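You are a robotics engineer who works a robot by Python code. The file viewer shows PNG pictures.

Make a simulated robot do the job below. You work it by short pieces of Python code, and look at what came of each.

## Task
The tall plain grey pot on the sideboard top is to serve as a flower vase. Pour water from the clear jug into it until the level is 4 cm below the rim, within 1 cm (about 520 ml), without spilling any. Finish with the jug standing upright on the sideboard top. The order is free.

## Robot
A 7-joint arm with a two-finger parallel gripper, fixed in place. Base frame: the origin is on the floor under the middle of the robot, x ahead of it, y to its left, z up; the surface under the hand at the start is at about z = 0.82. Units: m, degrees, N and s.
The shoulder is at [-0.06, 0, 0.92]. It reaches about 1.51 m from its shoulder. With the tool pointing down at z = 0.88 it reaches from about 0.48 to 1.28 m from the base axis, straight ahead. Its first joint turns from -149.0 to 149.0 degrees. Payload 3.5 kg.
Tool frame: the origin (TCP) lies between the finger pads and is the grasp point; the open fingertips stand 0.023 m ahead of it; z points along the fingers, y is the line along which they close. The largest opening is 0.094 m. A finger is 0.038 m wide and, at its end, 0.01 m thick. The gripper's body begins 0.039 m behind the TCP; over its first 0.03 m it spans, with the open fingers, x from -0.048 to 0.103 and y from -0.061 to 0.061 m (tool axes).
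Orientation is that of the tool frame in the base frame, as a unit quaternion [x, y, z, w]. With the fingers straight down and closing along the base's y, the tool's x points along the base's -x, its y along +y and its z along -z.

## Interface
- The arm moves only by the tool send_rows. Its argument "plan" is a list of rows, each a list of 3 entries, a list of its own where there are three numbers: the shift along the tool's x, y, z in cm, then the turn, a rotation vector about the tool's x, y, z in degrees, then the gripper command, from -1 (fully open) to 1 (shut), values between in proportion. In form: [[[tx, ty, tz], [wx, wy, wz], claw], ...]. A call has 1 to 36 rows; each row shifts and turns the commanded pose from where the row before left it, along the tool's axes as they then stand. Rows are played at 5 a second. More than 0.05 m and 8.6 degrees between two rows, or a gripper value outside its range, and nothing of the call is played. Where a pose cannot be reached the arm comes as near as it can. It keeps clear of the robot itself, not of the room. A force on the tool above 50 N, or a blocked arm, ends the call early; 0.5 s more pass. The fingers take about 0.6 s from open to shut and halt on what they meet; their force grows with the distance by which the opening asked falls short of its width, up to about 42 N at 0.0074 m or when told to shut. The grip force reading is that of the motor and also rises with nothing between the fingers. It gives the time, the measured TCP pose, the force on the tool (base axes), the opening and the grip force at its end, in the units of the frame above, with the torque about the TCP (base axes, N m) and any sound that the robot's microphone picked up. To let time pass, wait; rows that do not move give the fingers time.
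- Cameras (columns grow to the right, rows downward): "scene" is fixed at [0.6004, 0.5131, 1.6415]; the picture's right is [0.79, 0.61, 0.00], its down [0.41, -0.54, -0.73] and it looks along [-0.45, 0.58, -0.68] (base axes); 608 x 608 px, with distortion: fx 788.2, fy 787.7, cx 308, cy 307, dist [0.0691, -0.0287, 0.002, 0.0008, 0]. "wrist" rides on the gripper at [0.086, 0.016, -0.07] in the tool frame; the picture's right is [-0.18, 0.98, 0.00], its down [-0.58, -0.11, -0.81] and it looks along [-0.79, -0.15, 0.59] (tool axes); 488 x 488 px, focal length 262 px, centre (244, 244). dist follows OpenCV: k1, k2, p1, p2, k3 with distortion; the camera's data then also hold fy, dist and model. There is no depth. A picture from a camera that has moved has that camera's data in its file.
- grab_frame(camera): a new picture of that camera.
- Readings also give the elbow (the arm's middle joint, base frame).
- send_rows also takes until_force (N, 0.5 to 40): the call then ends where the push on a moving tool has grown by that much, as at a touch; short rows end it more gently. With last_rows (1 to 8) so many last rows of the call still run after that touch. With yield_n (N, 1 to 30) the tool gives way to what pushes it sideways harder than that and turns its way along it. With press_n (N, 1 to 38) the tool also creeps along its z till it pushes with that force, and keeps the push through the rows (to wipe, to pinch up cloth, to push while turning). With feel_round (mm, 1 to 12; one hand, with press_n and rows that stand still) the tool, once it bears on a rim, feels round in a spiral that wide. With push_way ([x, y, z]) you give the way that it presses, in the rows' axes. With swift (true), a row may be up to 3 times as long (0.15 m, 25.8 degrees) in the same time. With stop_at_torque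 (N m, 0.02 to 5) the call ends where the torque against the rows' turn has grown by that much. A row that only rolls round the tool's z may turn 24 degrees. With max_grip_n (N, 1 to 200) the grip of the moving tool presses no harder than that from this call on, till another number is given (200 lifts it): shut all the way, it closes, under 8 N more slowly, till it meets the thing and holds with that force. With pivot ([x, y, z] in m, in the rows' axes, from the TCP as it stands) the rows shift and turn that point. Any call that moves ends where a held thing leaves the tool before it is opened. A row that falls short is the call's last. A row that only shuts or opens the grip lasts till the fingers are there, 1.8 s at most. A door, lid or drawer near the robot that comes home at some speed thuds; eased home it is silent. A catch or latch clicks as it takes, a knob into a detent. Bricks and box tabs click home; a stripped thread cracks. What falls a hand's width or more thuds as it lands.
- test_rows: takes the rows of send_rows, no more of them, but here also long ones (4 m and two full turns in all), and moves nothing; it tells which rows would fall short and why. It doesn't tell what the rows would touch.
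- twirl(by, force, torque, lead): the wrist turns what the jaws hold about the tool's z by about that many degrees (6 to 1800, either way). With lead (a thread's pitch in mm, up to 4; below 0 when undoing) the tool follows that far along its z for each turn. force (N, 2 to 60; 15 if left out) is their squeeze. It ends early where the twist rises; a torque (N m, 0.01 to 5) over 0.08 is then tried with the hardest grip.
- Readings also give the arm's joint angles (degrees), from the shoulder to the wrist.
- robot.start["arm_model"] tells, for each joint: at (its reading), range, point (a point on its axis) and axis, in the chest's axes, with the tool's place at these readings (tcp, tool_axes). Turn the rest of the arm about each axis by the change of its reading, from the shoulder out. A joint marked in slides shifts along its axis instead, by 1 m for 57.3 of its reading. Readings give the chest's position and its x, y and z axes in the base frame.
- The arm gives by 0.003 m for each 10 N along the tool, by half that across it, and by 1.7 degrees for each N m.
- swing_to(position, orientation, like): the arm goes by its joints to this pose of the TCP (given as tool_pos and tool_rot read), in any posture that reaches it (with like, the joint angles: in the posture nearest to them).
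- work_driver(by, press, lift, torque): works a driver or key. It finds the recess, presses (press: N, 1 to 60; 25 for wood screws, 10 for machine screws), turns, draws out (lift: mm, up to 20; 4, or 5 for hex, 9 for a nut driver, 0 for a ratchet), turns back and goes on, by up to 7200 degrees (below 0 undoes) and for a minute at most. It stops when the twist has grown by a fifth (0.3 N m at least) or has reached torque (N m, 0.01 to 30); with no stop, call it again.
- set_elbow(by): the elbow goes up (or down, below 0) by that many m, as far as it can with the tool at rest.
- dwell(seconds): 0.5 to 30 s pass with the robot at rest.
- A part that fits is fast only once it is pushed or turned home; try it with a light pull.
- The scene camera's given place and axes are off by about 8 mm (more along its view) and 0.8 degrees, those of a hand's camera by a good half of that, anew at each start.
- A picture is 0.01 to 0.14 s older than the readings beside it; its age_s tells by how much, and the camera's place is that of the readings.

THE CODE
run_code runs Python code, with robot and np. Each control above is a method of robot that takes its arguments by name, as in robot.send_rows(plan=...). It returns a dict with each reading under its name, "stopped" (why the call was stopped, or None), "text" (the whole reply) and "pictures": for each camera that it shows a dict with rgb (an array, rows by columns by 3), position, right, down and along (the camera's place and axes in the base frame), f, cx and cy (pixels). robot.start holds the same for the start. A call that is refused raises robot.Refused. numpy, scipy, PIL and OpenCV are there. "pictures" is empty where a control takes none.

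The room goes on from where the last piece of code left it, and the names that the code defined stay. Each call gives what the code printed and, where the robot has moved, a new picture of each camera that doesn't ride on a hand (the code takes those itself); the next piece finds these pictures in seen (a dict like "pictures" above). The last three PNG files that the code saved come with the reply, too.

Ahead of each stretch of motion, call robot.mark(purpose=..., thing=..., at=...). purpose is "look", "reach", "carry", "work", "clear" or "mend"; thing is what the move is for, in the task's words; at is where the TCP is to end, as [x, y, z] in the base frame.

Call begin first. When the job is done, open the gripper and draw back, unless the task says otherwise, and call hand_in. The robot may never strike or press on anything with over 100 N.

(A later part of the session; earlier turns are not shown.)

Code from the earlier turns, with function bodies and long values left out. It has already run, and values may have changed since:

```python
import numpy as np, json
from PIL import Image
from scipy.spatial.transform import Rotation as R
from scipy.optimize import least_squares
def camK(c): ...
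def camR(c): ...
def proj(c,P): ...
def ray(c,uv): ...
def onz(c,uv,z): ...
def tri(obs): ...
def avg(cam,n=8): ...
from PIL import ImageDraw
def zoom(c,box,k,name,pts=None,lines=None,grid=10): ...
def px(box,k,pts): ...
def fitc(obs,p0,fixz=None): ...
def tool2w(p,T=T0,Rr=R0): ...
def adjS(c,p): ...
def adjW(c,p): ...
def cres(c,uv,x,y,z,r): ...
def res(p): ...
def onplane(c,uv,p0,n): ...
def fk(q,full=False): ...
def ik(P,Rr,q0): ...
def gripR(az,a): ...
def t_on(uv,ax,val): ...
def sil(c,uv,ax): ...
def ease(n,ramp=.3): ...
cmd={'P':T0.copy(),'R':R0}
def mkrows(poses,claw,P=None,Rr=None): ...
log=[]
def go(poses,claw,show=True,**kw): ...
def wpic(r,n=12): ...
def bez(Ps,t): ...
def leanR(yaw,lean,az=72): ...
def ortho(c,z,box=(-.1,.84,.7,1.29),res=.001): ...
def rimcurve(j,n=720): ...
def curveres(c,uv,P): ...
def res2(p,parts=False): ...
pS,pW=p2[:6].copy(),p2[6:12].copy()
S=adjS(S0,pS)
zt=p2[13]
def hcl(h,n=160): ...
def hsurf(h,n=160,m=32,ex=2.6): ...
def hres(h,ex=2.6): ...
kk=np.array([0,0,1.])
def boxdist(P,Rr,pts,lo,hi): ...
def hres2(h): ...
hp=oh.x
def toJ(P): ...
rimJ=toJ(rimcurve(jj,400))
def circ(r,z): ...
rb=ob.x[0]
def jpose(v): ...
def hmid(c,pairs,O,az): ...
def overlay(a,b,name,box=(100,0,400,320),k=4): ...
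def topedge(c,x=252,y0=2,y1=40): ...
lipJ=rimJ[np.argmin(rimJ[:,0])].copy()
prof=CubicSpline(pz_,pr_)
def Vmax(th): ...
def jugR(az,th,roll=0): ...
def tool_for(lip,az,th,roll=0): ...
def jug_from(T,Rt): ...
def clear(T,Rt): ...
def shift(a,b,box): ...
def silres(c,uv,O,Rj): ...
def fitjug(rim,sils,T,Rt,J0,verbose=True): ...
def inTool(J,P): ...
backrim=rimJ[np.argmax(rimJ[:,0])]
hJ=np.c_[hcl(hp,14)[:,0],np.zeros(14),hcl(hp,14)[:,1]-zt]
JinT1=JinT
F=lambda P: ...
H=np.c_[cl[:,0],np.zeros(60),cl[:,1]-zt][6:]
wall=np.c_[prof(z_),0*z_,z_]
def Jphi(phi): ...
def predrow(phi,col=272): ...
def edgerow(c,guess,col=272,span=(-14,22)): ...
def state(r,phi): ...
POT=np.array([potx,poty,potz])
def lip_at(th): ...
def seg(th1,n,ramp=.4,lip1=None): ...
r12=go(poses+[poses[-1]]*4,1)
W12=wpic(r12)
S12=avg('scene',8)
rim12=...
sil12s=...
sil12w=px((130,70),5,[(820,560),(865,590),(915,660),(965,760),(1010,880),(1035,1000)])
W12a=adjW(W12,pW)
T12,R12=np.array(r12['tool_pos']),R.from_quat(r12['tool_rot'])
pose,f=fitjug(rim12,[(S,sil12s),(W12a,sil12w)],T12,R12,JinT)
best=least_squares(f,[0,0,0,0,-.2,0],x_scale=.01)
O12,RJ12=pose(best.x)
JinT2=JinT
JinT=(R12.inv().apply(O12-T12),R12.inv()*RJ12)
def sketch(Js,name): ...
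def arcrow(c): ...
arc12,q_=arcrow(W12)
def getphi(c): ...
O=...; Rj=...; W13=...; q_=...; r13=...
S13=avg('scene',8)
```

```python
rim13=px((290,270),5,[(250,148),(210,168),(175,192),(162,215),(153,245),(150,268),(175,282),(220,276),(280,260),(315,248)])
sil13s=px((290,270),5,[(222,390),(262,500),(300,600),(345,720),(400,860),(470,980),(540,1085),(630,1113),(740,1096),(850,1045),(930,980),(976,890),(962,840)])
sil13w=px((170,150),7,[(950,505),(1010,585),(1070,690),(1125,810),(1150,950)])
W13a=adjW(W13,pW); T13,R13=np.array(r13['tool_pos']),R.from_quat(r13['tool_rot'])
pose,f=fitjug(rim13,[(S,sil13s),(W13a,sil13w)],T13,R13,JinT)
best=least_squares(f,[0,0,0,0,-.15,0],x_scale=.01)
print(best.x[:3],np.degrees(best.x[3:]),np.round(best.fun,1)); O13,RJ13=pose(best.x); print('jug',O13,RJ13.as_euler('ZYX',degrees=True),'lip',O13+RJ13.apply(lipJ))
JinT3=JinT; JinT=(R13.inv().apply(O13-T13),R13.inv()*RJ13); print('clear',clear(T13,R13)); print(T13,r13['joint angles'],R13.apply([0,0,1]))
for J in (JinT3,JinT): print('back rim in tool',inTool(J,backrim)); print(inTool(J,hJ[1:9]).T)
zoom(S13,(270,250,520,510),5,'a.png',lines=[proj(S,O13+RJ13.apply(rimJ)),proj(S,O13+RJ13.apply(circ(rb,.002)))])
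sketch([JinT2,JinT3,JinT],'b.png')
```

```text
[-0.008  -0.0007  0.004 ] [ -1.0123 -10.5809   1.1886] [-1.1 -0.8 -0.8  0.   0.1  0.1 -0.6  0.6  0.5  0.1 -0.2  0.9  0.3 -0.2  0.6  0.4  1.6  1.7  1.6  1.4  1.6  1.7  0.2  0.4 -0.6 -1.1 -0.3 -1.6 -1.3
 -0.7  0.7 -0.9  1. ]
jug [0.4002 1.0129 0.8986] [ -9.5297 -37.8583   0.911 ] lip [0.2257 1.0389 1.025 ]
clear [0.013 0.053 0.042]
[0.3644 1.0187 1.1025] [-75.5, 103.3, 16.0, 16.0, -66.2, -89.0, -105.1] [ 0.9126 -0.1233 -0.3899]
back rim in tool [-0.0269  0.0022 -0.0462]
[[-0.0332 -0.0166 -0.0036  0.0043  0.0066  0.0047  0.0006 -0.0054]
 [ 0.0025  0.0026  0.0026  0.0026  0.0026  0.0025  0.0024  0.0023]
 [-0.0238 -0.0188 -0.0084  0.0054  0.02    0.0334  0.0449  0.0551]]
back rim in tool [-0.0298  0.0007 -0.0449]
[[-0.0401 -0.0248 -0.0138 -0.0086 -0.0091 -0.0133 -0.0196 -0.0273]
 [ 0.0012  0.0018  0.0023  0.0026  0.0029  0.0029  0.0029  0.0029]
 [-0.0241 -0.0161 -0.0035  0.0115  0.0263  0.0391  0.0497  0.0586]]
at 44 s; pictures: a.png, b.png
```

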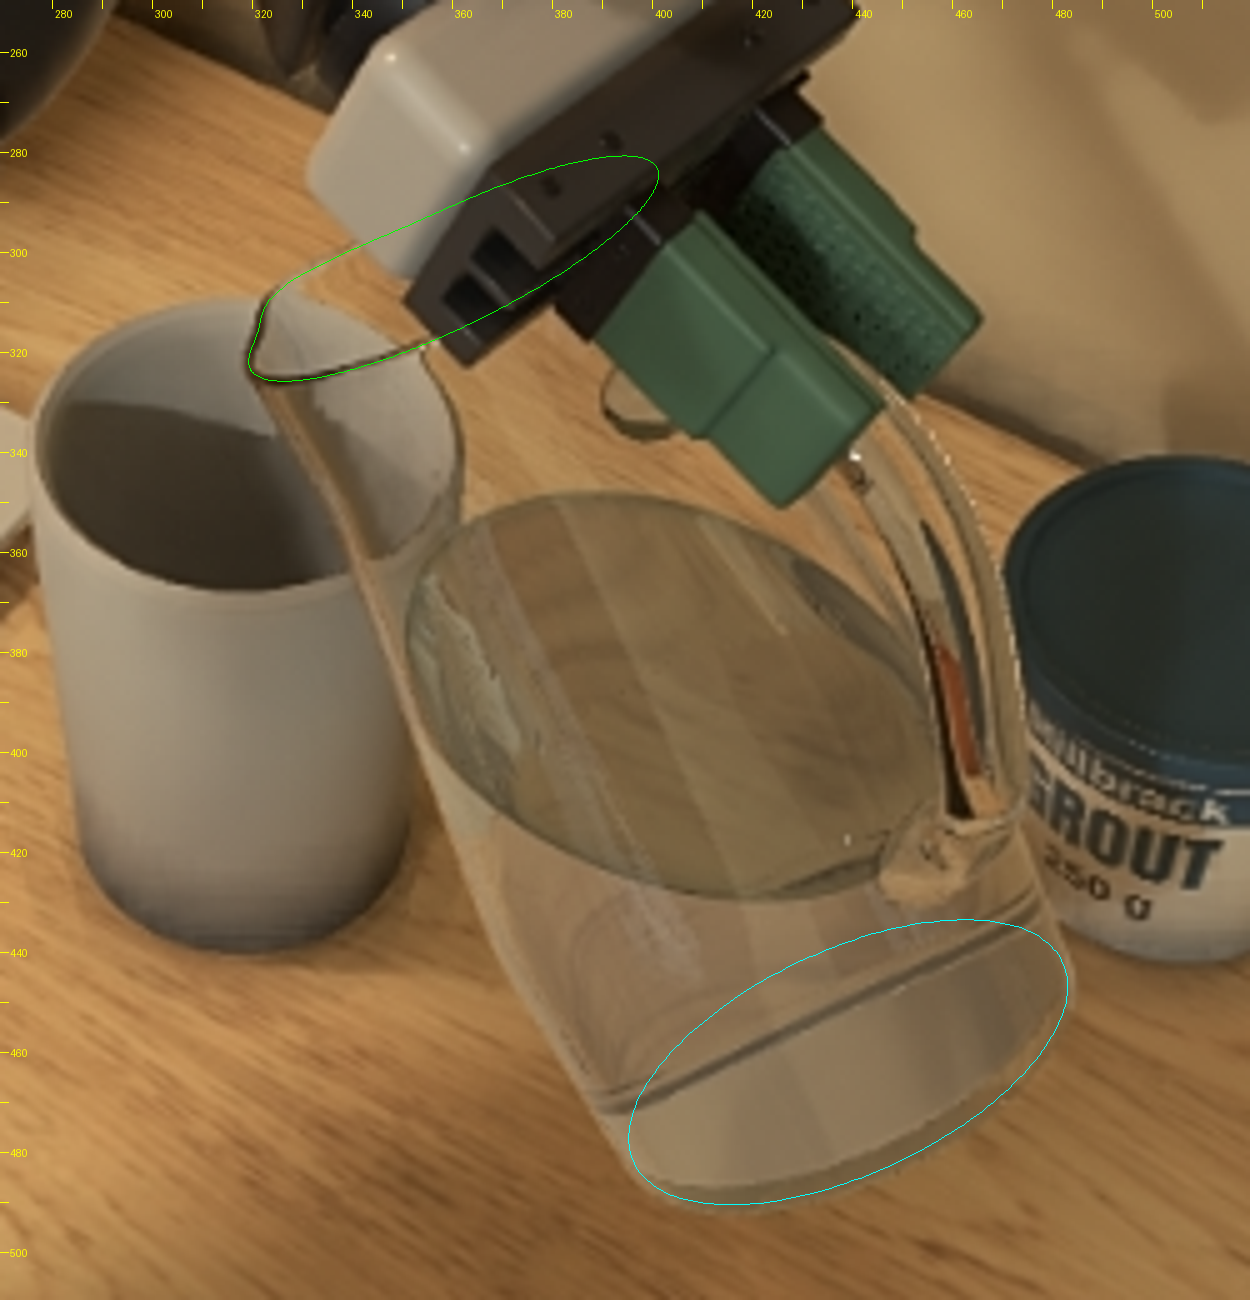

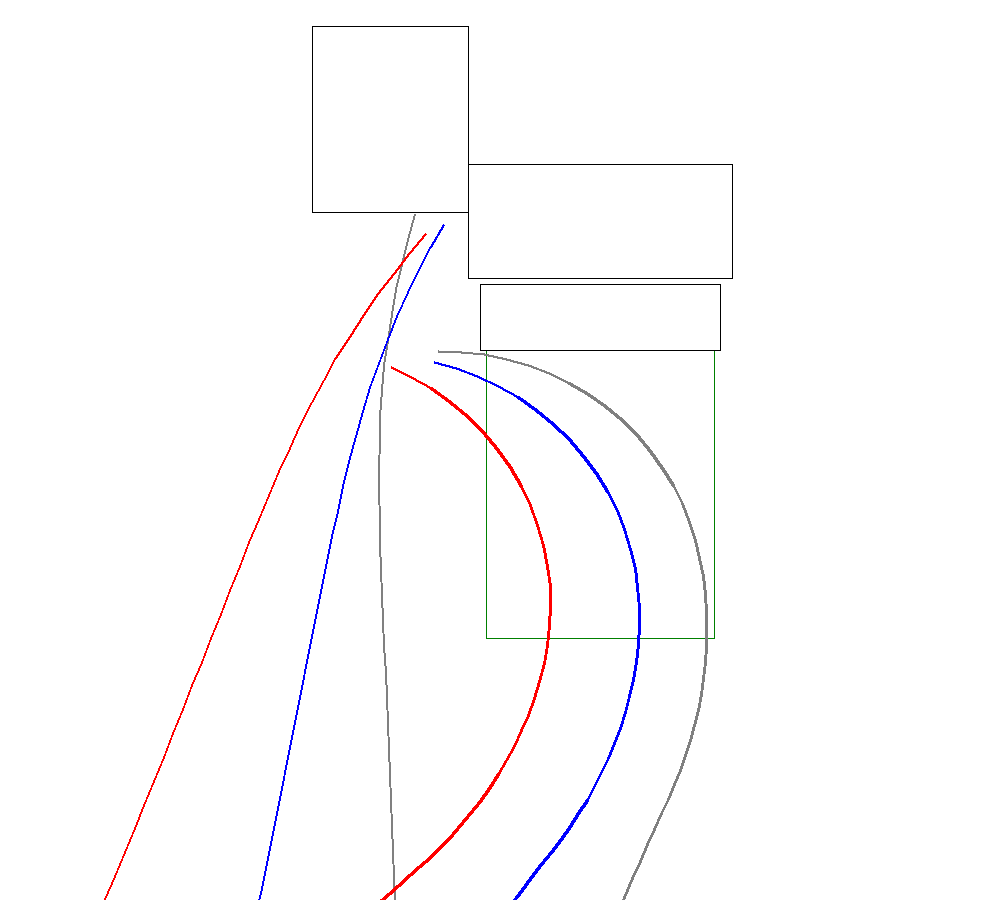

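```python
pivT=np.array([-.017,0,-.006]); Jref=JinT
base=circ(rb-.002,0)
def lowest(T,Rt):
    O,Rj=jug_from(T,Rt); P=O+Rj.apply(np.vstack([base,circ(rb,.002),circ(float(prof(.006)),.006)])); return P[P[:,2].argmin()]
Pn,Rn=cmd['P'].copy(),cmd['R']; dOff=T13-Pn; print('offset',dOff)
piv0=Pn+Rn.apply(pivT); axis=Rn.apply([0,1,0]); sgn=1 if (R.from_rotvec(axis*.1)*RJ13).as_euler('ZYX')[1]<RJ13.as_euler('ZYX')[1] else -1
def hp_(pv,back): Rt=R.from_rotvec(-sgn*axis*np.radians(back))*Rn; return (pv-Rt.apply(pivT),Rt)
e_=lowest(*hp_(piv0,6))+dOff; dP=np.array([.415,.972,zt+.006])-e_; print(e_,dP)
ts=ease(13,.45); poses=[hp_(bez([piv0,piv0+dP*[.7,.7,0],piv0+dP],t),6*min(1,t*2.5)) for t in ts]
print(np.array([clear(*q) for q in poses]).T)
down=[(poses[-1][0]-kk*.001*(i+1),poses[-1][1]) for i in range(13)]
tr=robot.test_rows(plan=mkrows(poses+down,1))['text']; print(tr); assert 'every row' in tr
robot.mark(purpose='mend',thing='clear jug',at=list(map(float,down[6][0])))
r14=go(poses,1)
if r14['stopped'] is None and r14['wrist_force'][2]<-13:
    r15=go(down,1,until_force=5)
W15=wpic(log[-1],6); S15=avg('scene',8)
zoom(S15,(320,300,608,600),4,'a.png'); overlay(W13,W15,'c.png',(130,70,380,320),5)
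```

```text
offset [-0.001  -0.0011 -0.0005]
[0.3373 1.0213 0.8675] [ 0.0777 -0.0493 -0.0378]
[[0.015 0.017 0.022 0.029 0.037 0.046 0.054 0.056 0.054 0.053 0.053 0.053 0.053]
 [0.053 0.054 0.058 0.062 0.067 0.073 0.078 0.083 0.087 0.09  0.092 0.093 0.093]
 [0.043 0.043 0.042 0.041 0.039 0.036 0.031 0.025 0.019 0.013 0.008 0.006 0.005]]
every row is in reach
time_s: 47.1
tool_pos: [0.4445, 0.9691, 1.0625]
tool_rot: [0.859, -0.055, 0.507, 0.036]
wrist_force: [0.0, 1.2, -16.8]
moment: [0.0, -0.31, -0.01]
width: 0.0213
grasp_force: 35.6
joint angles: [-70.2, 102.4, 15.3, 15.3, -59.1, -85.7, -107.0]
elbow: [0.2629, 0.8948, 1.1283]
joints allow a turn about the tool's z of: [280.0, -60.0]
chest position: [-0.0604, 0.0026, 0.9185]
chest axes: [[1.0, 0.0, 0.0003], [0.0, 1.0, -0.0027], [-0.0003, 0.0027, 1.0]]
err mm [ 0.0862 -1.3126 -1.3604] deg [ 0.1602 -0.0304 -0.0187]
time_s: 49.9
tool_pos: [0.4436, 0.97, 1.0553]
tool_rot: [0.861, -0.054, 0.505, 0.036]
wrist_force: [-0.8, 0.2, -15.7]
moment: [-0.05, -0.22, 0.02]
width: 0.0213
grasp_force: 35.3
joint angles: [-70.2, 102.0, 15.2, 15.2, -59.0, -85.5, -106.7]
elbow: [0.2631, 0.8947, 1.1207]
joints allow a turn about the tool's z of: [270.0, -60.0]
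chest position: [-0.0605, 0.0025, 0.9185]
chest axes: [[1.0, 0.0, 0.0003], [0.0, 1.0, -0.0026], [-0.0003, 0.0026, 1.0]]
stopped in row 11: the force on the tool changed by as much as was asked; the commanded pose now lies on the row's line, as far along as the tool got
err mm [-0.8138 -0.4126  4.4396] deg [0.1229 0.2869 0.0836]
at 50 s; pictures: scene, a.png, c.png
```

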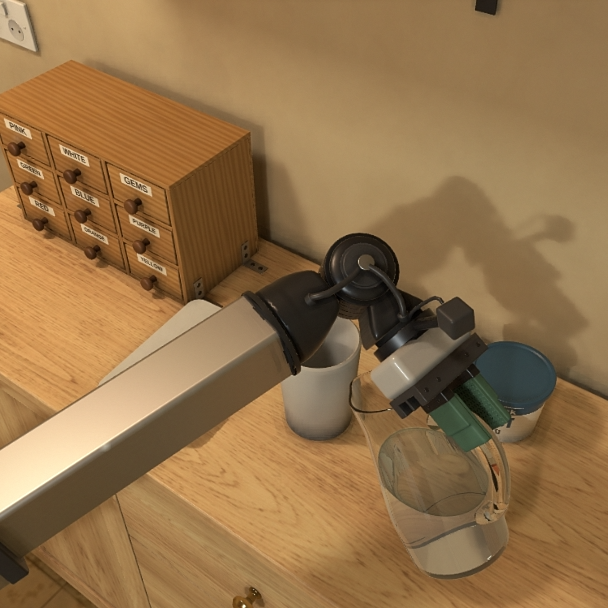

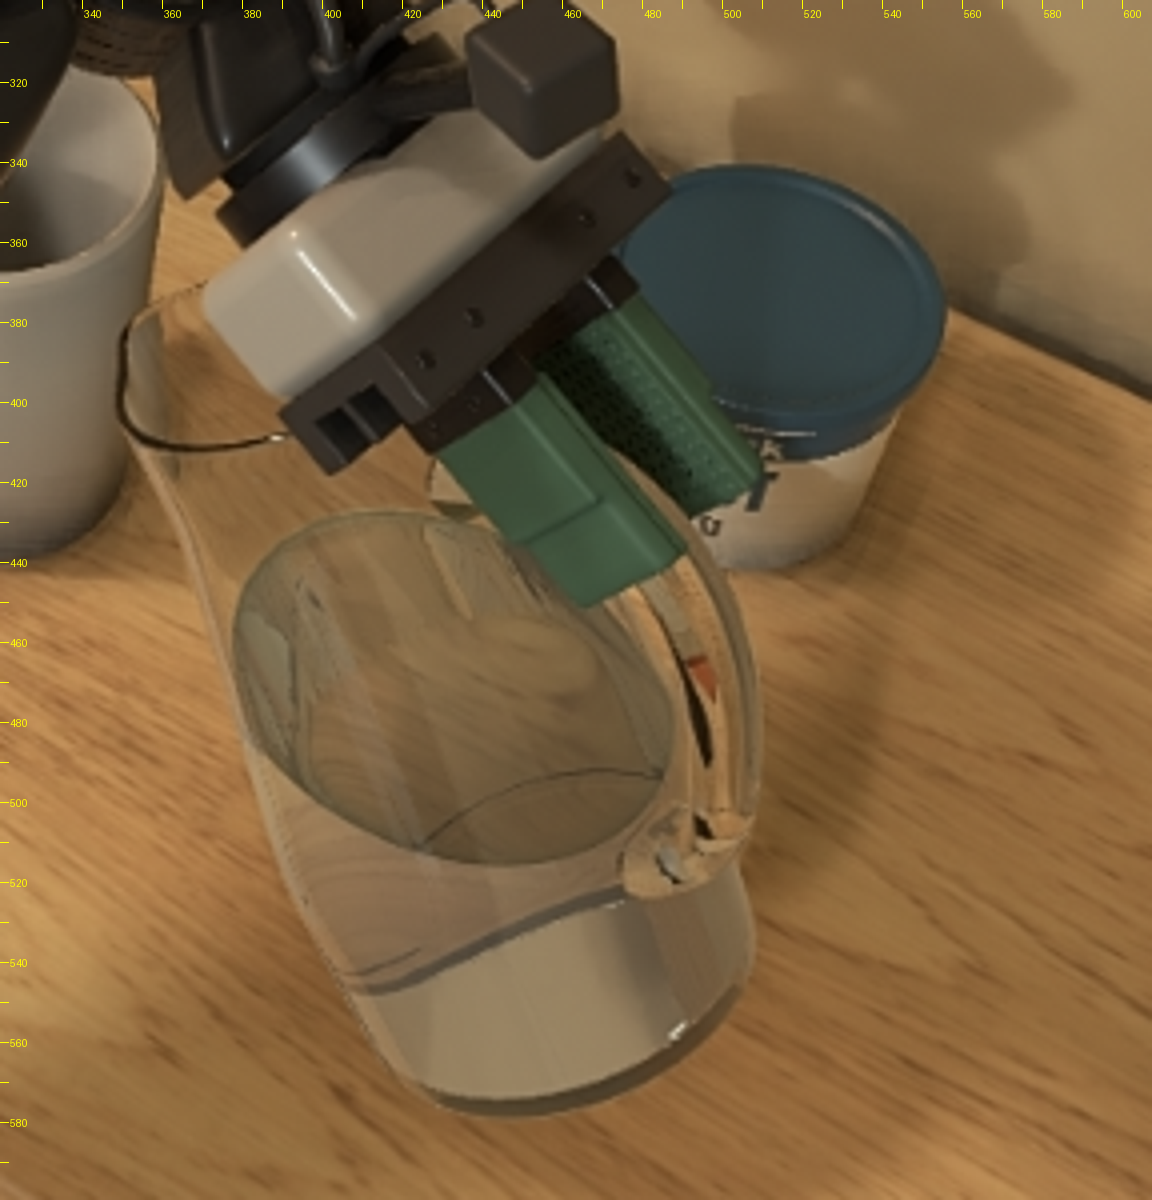

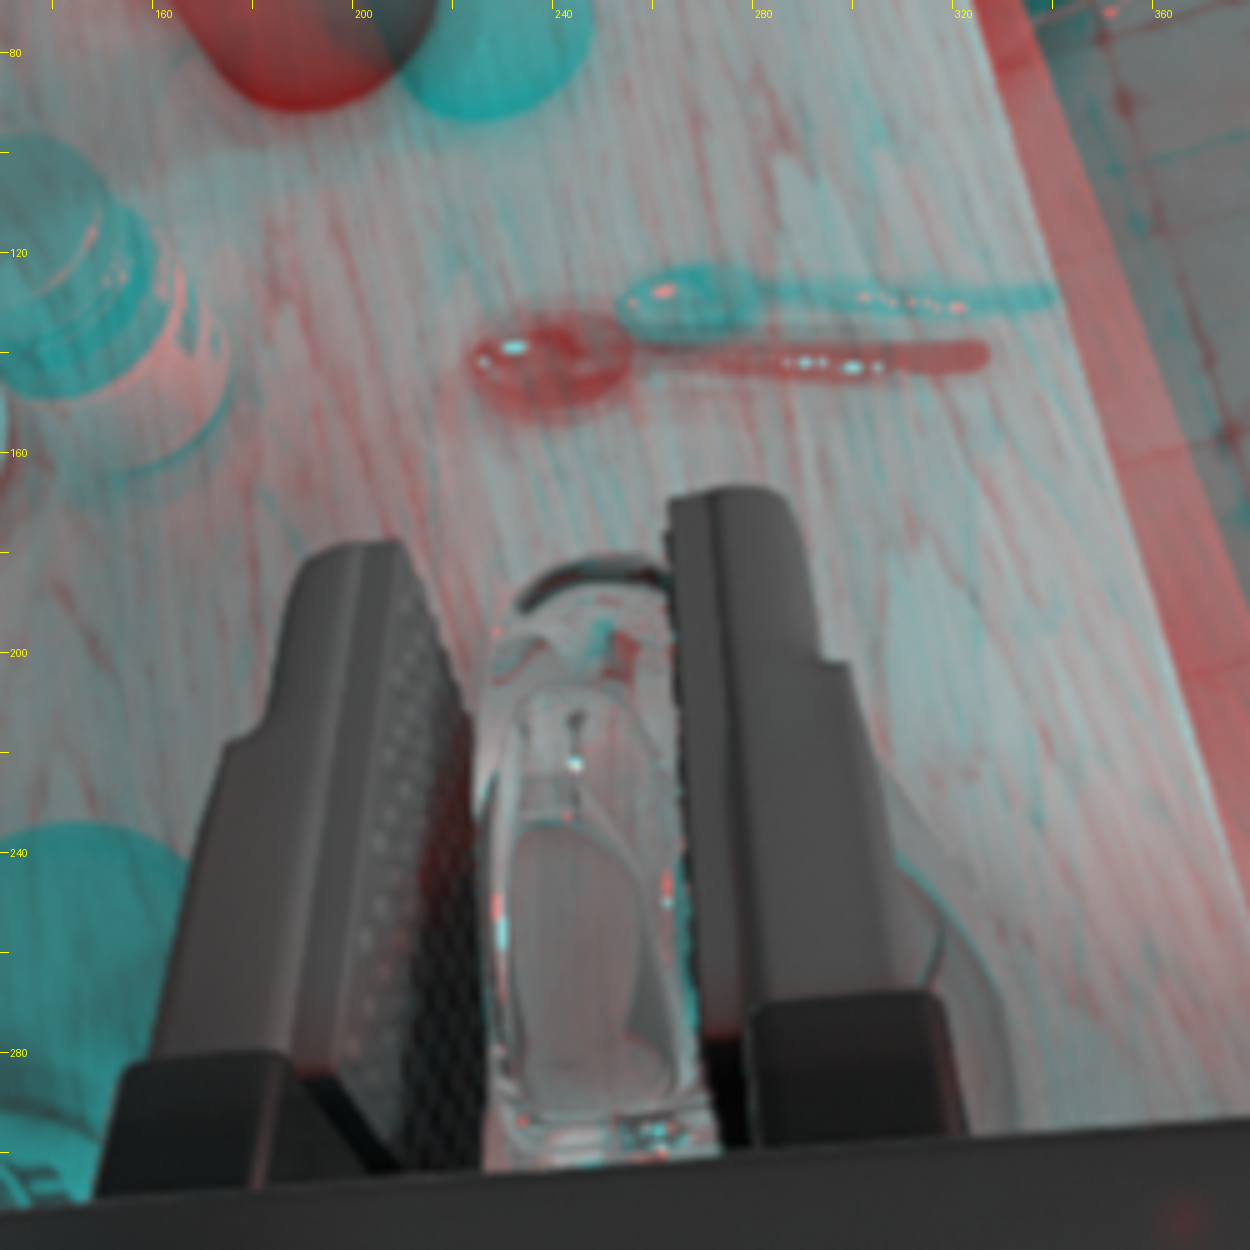

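```python
Pn,Rn=cmd['P'].copy(),cmd['R']; E=lowest(Pn,Rn); O,Rj=jug_from(Pn,Rn); eul=Rj.as_euler('ZYX',degrees=True); print(E,eul)
th0=-eul[1]; axj=R.from_euler('z',eul[0],degrees=True).apply([0,1,0]); Erot=E+kk*.003
def rollpose(d,dz):
    dR=R.from_rotvec(axj*np.radians(d)); return (Erot+dR.apply(Pn-Erot)+kk*dz,dR*Rn)
print(jug_from(*rollpose(th0,0))[0],jug_from(*rollpose(th0,0))[1].as_euler('ZYX',degrees=True))
pa=[rollpose(17*t,-.002*min(1,(i+1)/2)) for i,t in enumerate(ease(9,.45))]
pb=[rollpose(17+(th0-17-2.5)*t,-.002) for t in ease(9,.45)]
tr=robot.test_rows(plan=mkrows(pa+pb,1))['text']; print(tr); assert 'every row' in tr
robot.mark(purpose='mend',thing='clear jug',at=list(map(float,pb[-1][0])))
r16=go(pa,1); W16=wpic(r16,4); print('phi',arcrow(W15),arcrow(W16))
if r16['stopped'] is None and -15<r16['wrist_force'][2]<8 and abs(r16['wrist_force'][0])<10:
    r17=go(pb,1)
W17=wpic(log[-1],6); S17=avg('scene',8)
zoom(S17,(340,320,608,608),4,'a.png'); overlay(W15,W17,'c.png',(130,70,380,320),5)
```

```text
[0.414  0.9732 0.8218] [ -9.2815 -31.6228   0.5895]
[0.4632 0.966  0.8222] [-9.2815  0.      0.5895]
every row is in reach
time_s: 51.9
tool_pos: [0.51, 0.9586, 1.0369]
tool_rot: [0.926, -0.06, 0.372, 0.021]
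wrist_force: [2.2, -0.2, -2.9]
moment: [0.0, -0.15, -0.01]
width: 0.0212
grasp_force: 36.0
joint angles: [-65.0, 102.8, 16.0, 16.0, -41.2, -87.2, -111.3]
elbow: [0.354, 0.8826, 1.1445]
joints allow a turn about the tool's z of: [280.0, -60.0]
chest position: [-0.0595, 0.0016, 0.919]
chest axes: [[1.0, 0.0, 0.0003], [0.0, 1.0, -0.002], [-0.0003, 0.002, 1.0]]
err mm [ 1.1638 -0.7387  2.3542] deg [0.203  0.0444 0.1021]
phi (np.float64(184.57891491985202), np.float64(45.842424242424244)) (np.float64(184.65881561238223), np.float64(23.478787878787887))
time_s: 53.9
tool_pos: [0.5519, 0.9529, 1.0123]
tool_rot: [0.96, -0.062, 0.272, 0.013]
wrist_force: [4.3, -0.7, -0.9]
moment: [0.07, 0.01, -0.01]
width: 0.0212
grasp_force: 36.5
joint angles: [-61.4, 102.5, 16.6, 16.6, -29.0, -89.4, -114.1]
elbow: [0.4154, 0.875, 1.1418]
joints allow a turn about the tool's z of: [280.0, -50.0]
chest position: [-0.0594, 0.0015, 0.919]
chest axes: [[1.0, 0.0001, 0.0002], [-0.0001, 1.0, -0.0018], [-0.0002, 0.0018, 1.0]]
err mm [1.2808 0.3897 2.5944] deg [-0.0137  0.1018  0.2072]
at 54 s; pictures: scene, a.png, c.png
```

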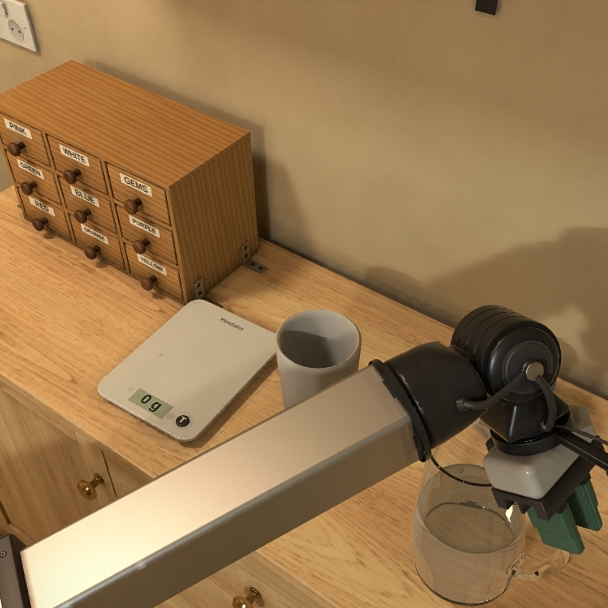

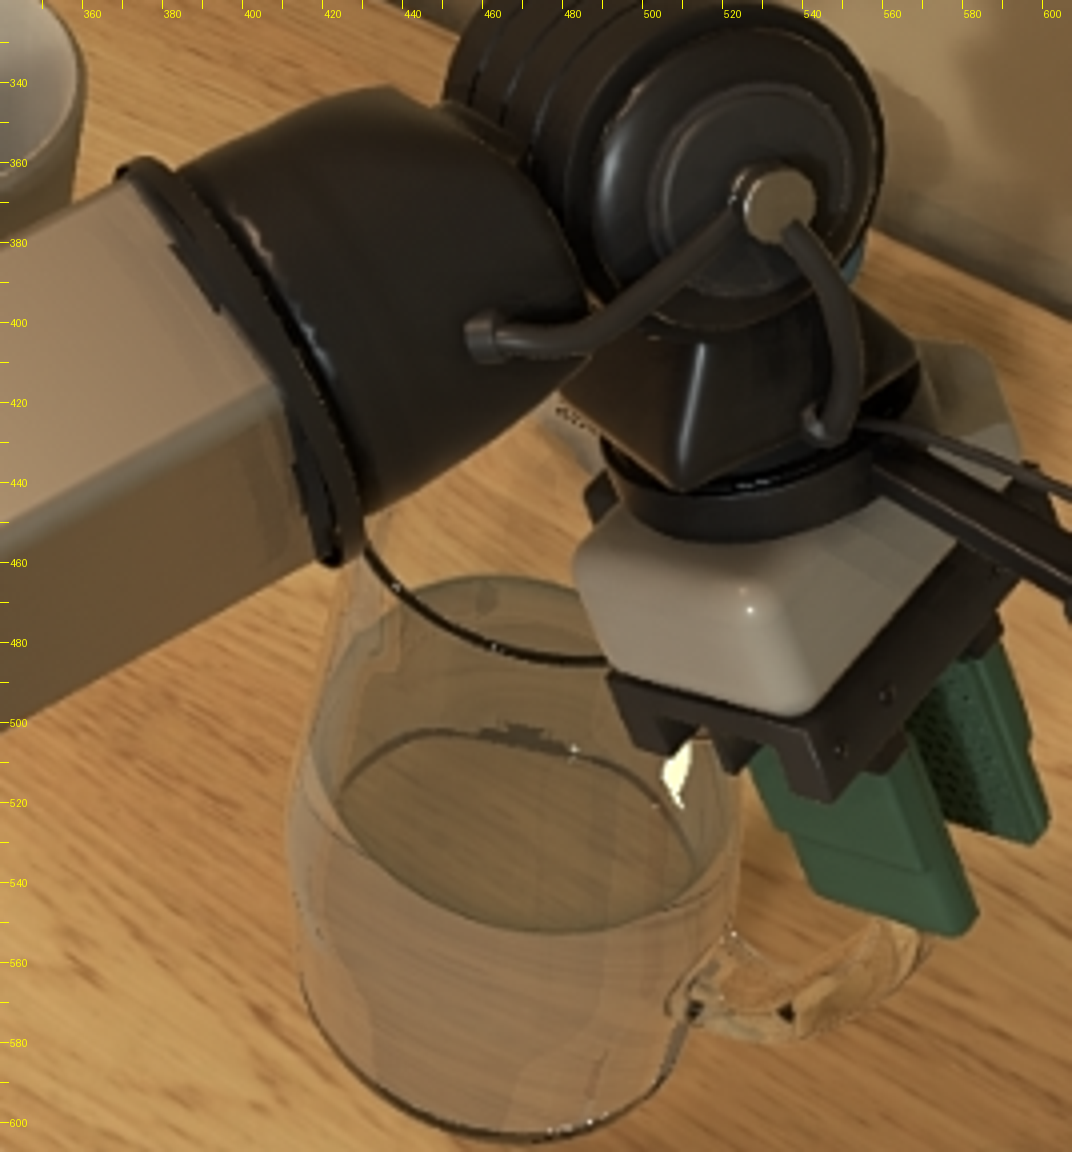

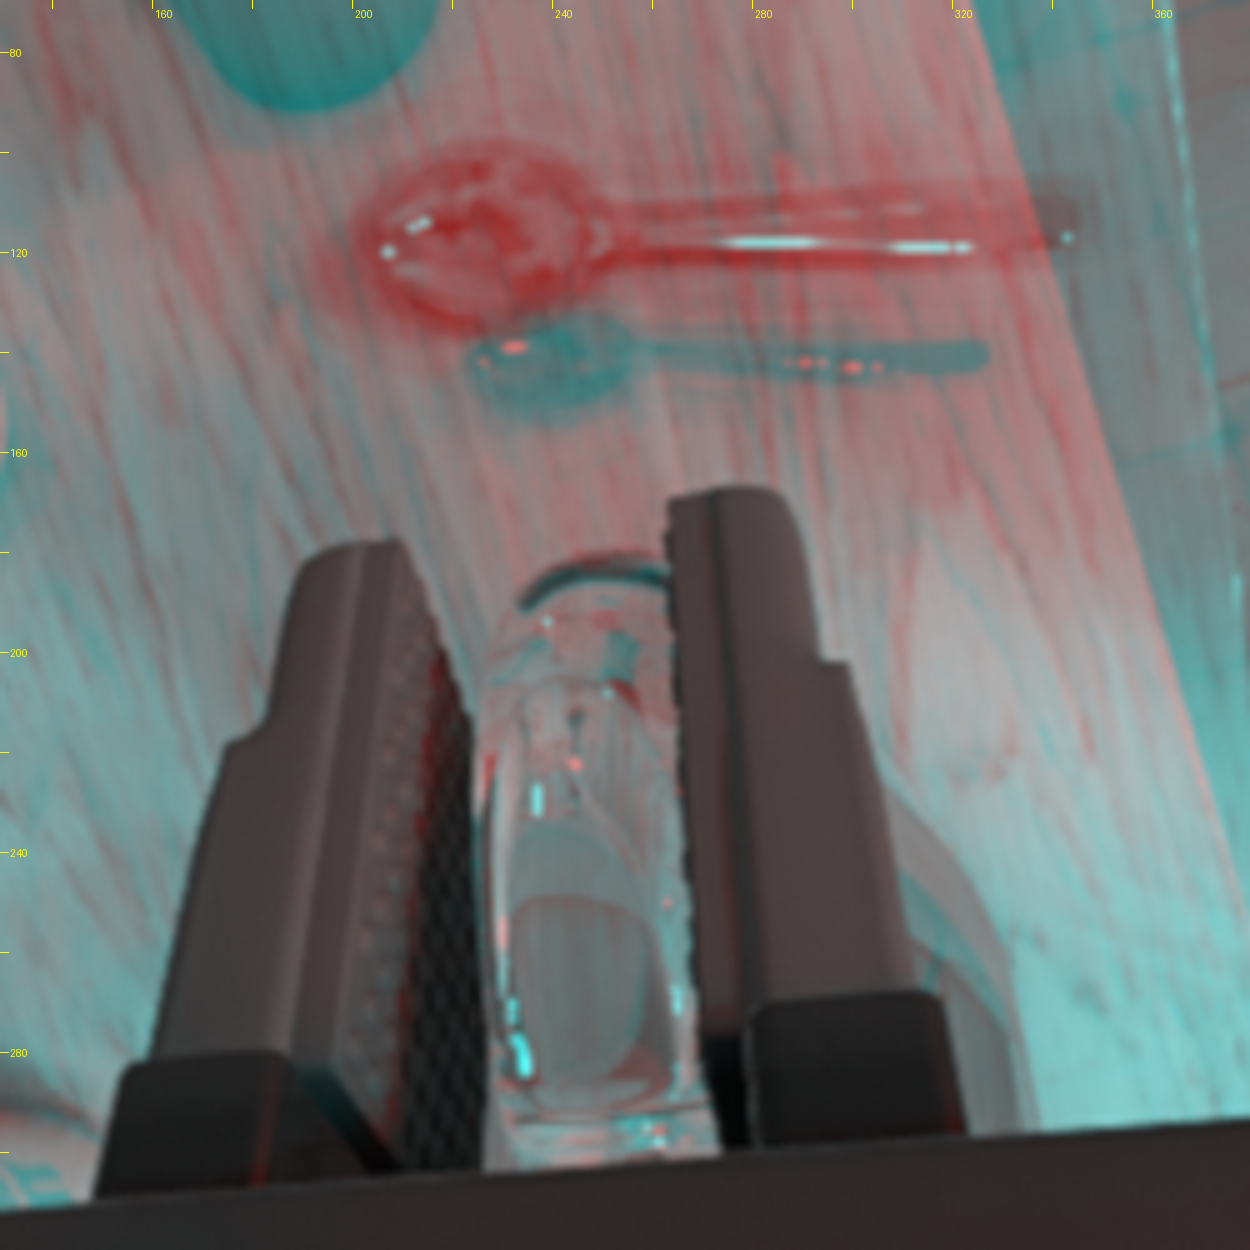

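```python
T17,R17=np.array(r17['tool_pos']),R.from_quat(r17['tool_rot']); O,Rj=jug_from(T17,R17); print(O,Rj.as_euler('ZYX',degrees=True))
def GR(az,roll=0,pitch=0):
    return R.from_euler('z',az,degrees=True)*R.from_euler('x',pitch,degrees=True)*R.from_euler('y',-roll,degrees=True)*R.from_matrix(np.array([[1,0,0],[0,0,-1],[0,1,0]]).T)
JCn=np.array([.4635,.966,zt])
for az in (-9,):
    uu=R.from_euler('z',az,degrees=True).apply([1,0,0]); P=JCn+uu*.073+kk*.141
    for q_ in ([-60,92,15,15,80,-30,-170],[-60,92,15,15,-100,30,10]): print(az,ik(P,GR(az),q_))
for az in (-15,-9,0,10,20):
    for th in (0,35,72):
        Rj_=jugR(az,th); lip=POT+R.from_euler('z',az,degrees=True).apply([.018+(.1 if th==0 else .02 if th==35 else 0),0,.09 if th==0 else .06 if th==35 else .022]); P=lip+Rj_.apply(np.array([.073,0,.141])-lipJ)
        print(az,th,np.round(ik(P,GR(az,th),[-60,92,15,15,80,-30,-170]),0),np.round(ik(P,GR(az,th),[-60,92,15,15,-100,30,10]),0))
# loop geometry
cl=hcl(hp,200); cl=cl-[0,zt]; Tn=np.gradient(cl,axis=0); Tn/=np.linalg.norm(Tn,axis=1)[:,None]; Nn=np.c_[Tn[:,1],-Tn[:,0]]
inner=cl+Nn*hp[8]; outer=cl-Nn*hp[8]
im=Image.new('RGB',(700,1000),'white'); d=ImageDraw.Draw(im); F=lambda P:[((p_[0]-.03)*6500,(.2-p_[1])*6500) for p_ in P]
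d.line(F(inner),fill='red',width=2); d.line(F(outer),fill='orange',width=2); d.line(F(wall[:,[0,2]]),fill='blue',width=2)
from scipy.spatial import cKDTree
zf=np.linspace(.05,.2,400); obst=np.vstack([inner,np.c_[prof(zf),zf]])
def fclear(c,ang,w,t=.0115,rc=.002):
    Rm=np.array([[np.cos(ang),np.sin(ang)],[-np.sin(ang),np.cos(ang)]]); q=(obst-c)@Rm.T
    e=np.abs(q)-[.019-rc,w/2+t-rc]; return (np.linalg.norm(np.maximum(e,0),axis=1)+np.minimum(e.max(1),0)-rc).min()
from scipy.optimize import minimize
for w in (0,.02,.03,.035,.04,.045):
    o=minimize(lambda v:-fclear(v[:2],v[2]*10,w),[.072,.141,0.005],method='Nelder-Mead',options=dict(xatol=1e-5,fatol=1e-6)); print(w,o.x[:2],np.degrees(o.x[2]*10),-o.fun)
    if w in (0,.04):
        a_=o.x[2]*10; Rm=np.array([[np.cos(a_),np.sin(a_)],[-np.sin(a_),np.cos(a_)]])
        for sg in (-1,1): d.line(F(o.x[:2]+np.array([[-.019,sg*w/2],[.019,sg*w/2],[.019,sg*(w/2+.0115)],[-.019,sg*(w/2+.0115)],[-.019,sg*w/2]])@Rm),fill='green',width=2)
im.save('b.png')
```

```text
[0.4641 0.966  0.8251] [-9.073  -2.4017  0.5597]
-9 [ -54.1354   92.6469   12.3093   12.3093   84.7877  -26.9852 -174.1612]
-9 [-54.141   92.6489  12.3093  12.3093 -95.2138  26.967    5.8406]
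-15 0 [ -60.   94.   11.   11.   74.  -16. -164.] [ -60.   94.   11.   11. -106.   16.   16.]
-15 35 [ -63.   98.   11.   11.   55.  -14. -179.] [ -63.   98.   11.   11. -125.   14.    1.]
-15 72 [ -67.  101.   11.   11.   34.  -14. -196.] [ -67.  101.   11.   11. -146.   13.  -16.]
-9 0 [ -59.   94.   12.   12.   79.  -22. -169.] [ -59.   94.   12.   12. -101.   22.   11.]
-9 35 [ -63.   98.   12.   12.   67.  -20. -191.] [ -63.   98.   12.   12. -113.   20.  -11.]
-9 72 [ -66.  101.   11.   11.   54.  -18. -214.] [ -66.  101.   11.   11. -126.   18.  -34.]
0 0 [ -59.   94.   14.   14.   83.  -32. -172.] [-59.  94.  14.  14. -97.  32.   8.]
0 35 [ -62.   98.   13.   13.   76.  -29. -199.] [ -62.   98.   13.   13. -104.   29.  -19.]
0 72 [ -65.  101.   12.   12.   68.  -27. -228.] [ -65.  101.   12.   12. -112.   27.  -48.]
10 0 [ -59.   94.   15.   15.   86.  -41. -174.] [-59.  94.  15.  15. -94.  41.   6.]
10 35 [ -62.   97.   14.   14.   81.  -39. -203.] [-62.  97.  14.  14. -99.  39. -23.]
10 72 [ -64.  100.   13.   13.   76.  -37. -235.] [ -64.  100.   13.   13. -104.   37.  -55.]
20 0 [ -59.   94.   17.   17.   87.  -51. -175.] [-59.  94.  17.  17. -93.  51.   5.]
20 35 [ -62.   97.   15.   15.   84.  -49. -206.] [-62.  97.  15.  15. -96.  49. -26.]
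20 72 [ -64.  100.   14.   14.   81.  -47. -238.] [-64. 100.  14.  14. -99.  47. -58.]
0 [0.074  0.1395] 2.881701070511214 0.003870379705738578
0.02 [0.0719 0.1404] 7.201141069394724 0.0025341497833483127
0.03 [0.0721 0.1378] 2.9754848440617825 0.0006042879679946465
0.035 [0.0717 0.1373] 2.9705429593065844 -0.00010780734751194773
0.04 [0.0712 0.1366] 3.0749028907568867 -0.0008221643767068949
0.045 [0.0707 0.1357] 3.0718917722016648 -0.0015716869158167914
at 54 s; pictures: b.png
```

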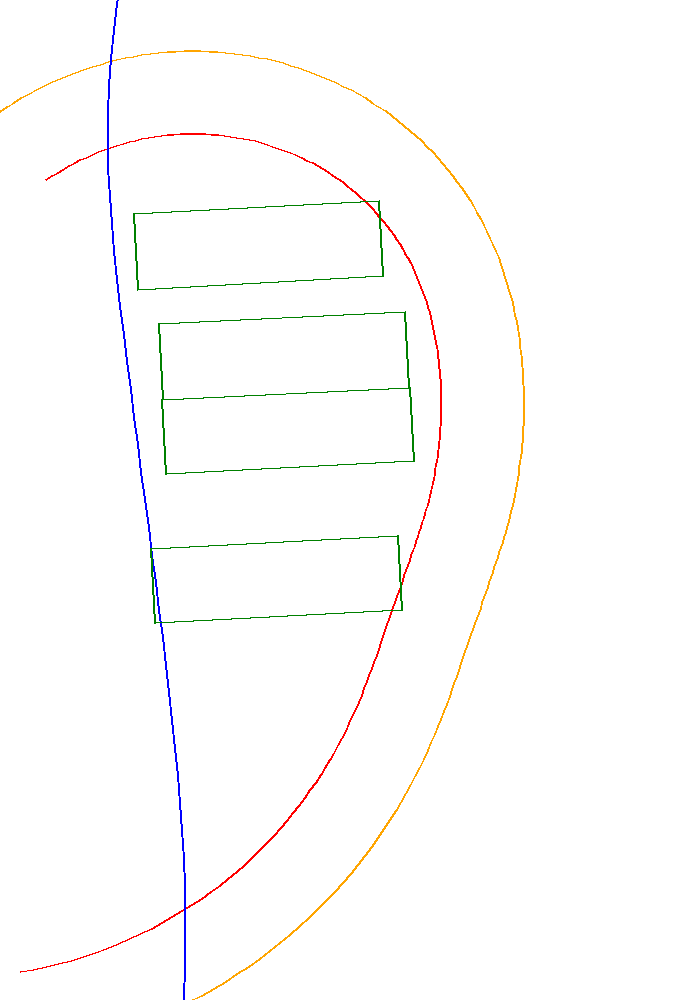

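```python
W15a=adjW(W15,pW); zoom(W15,(0,0,488,310),3,'a.png',grid=20); zoom(W13,(0,0,488,310),3,'b.png',grid=20)
```

```text
at 54 s; pictures: a.png, b.png
```

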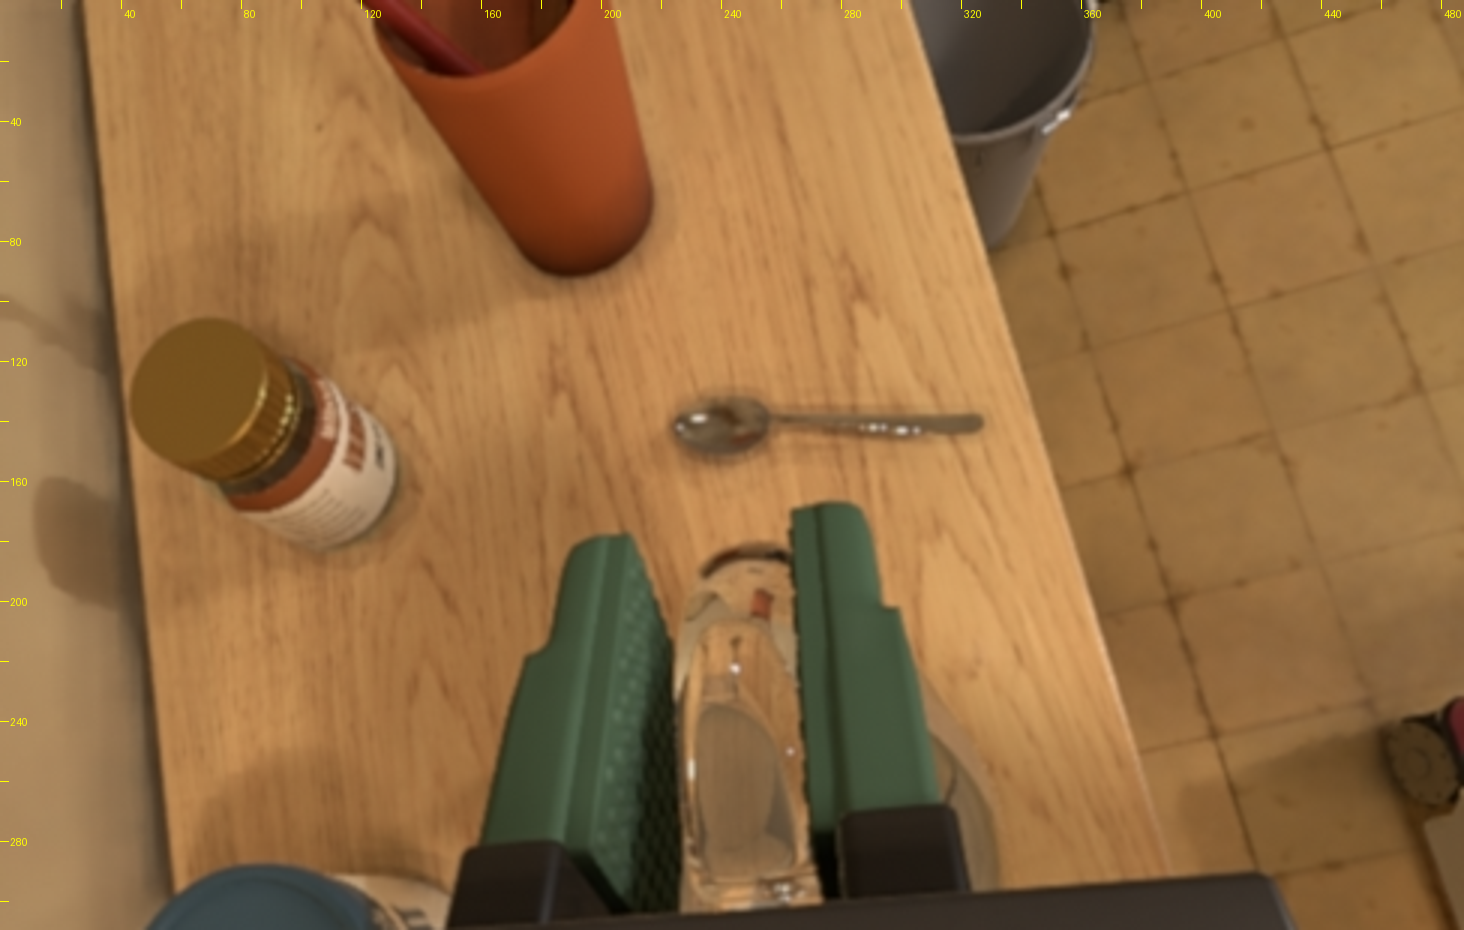

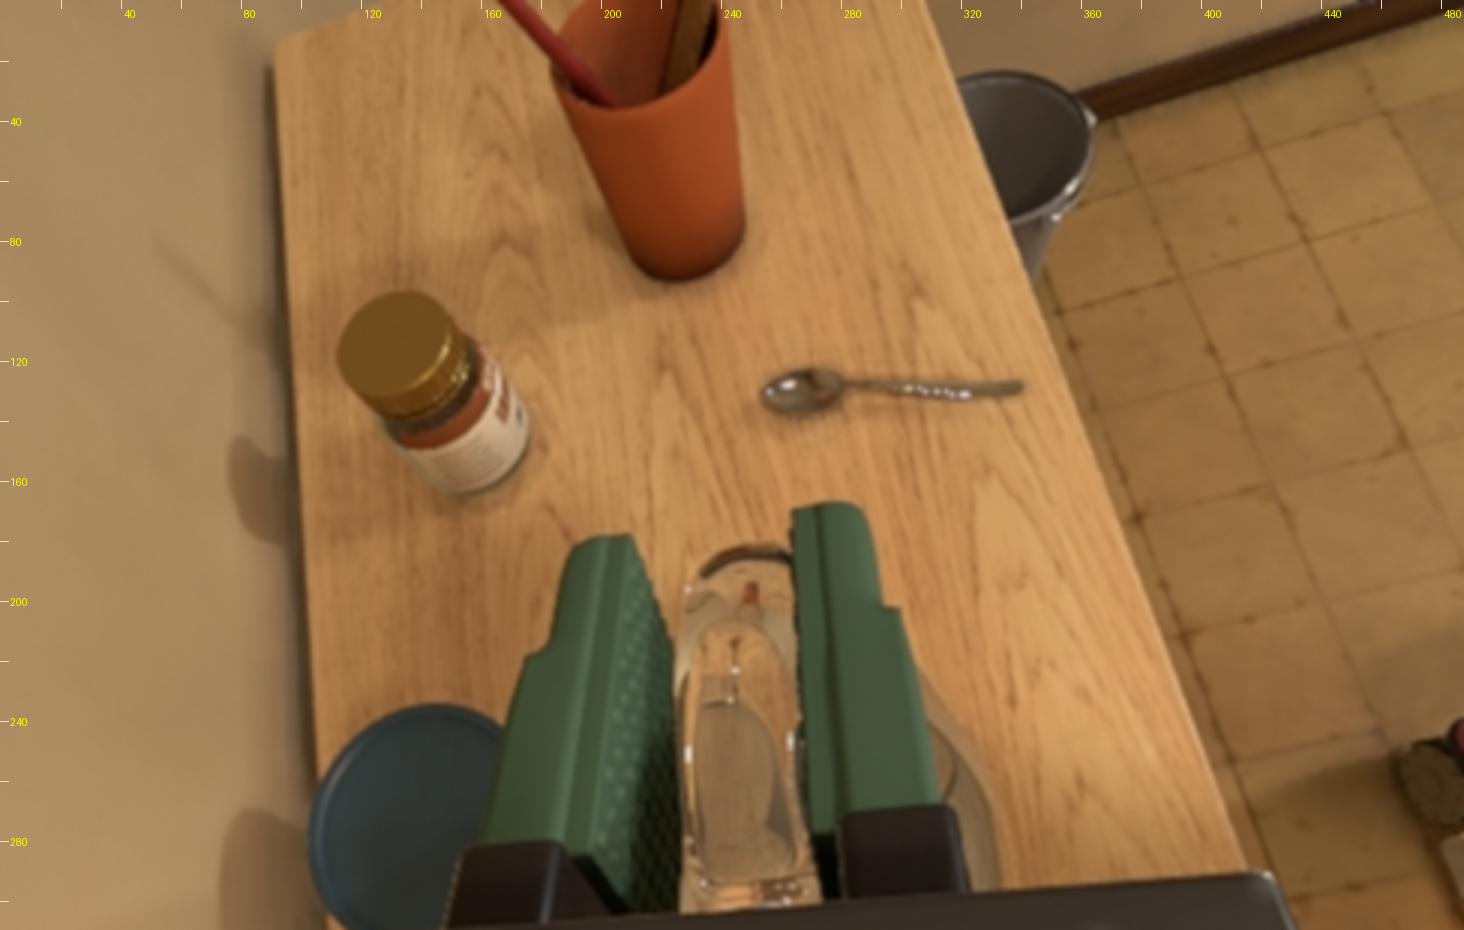

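```python
print('red rim',tri([(W15a,px((0,0),3,[(455,92)])[0]),(W13a,px((0,0),3,[(615,118)])[0])]))
pc=[rollpose(th0-2.5+2.3*t,-.002) for t in ease(4,.5)]
Pe,Re=pc[-1]; uu=R.from_euler('z',-9.1,degrees=True).apply([1,0,0])
pd_=[pc[-1]]*3
robot.mark(purpose='mend',thing='clear jug',at=list(map(float,Pe)))
r18=go(pc+[pc[-1]]*2,1)
print(arcrow(wpic(r18,3)))
```

```text
red rim (array([0.7282, 1.0346, 0.9161]), [array([-0.2, -0.3]), array([0.1, 0.2])])
time_s: 55.2
tool_pos: [0.5587, 0.9518, 1.0072]
tool_rot: [0.966, -0.065, 0.251, 0.014]
wrist_force: [4.2, 0.5, 0.6]
mean force: [4.72, 0.33, 0.3]
moment: [-0.11, 0.04, -0.07]
width: 0.0212
grasp_force: 36.4
joint angles: [-60.8, 102.3, 16.7, 16.7, -26.7, -90.3, -114.5]
elbow: [0.4284, 0.8737, 1.1347]
joints allow a turn about the tool's z of: [280.0, -50.0]
chest position: [-0.0594, 0.0015, 0.919]
chest axes: [[1.0, 0.0, 0.0002], [0.0, 1.0, -0.0018], [-0.0002, 0.0018, 1.0]]
err mm [0.787  0.4817 3.1885] deg [-0.2409  0.332  -0.1364]
(np.float64(183.45352323838082), np.float64(29.030303030303028))
at 55 s; pictures: scene
```

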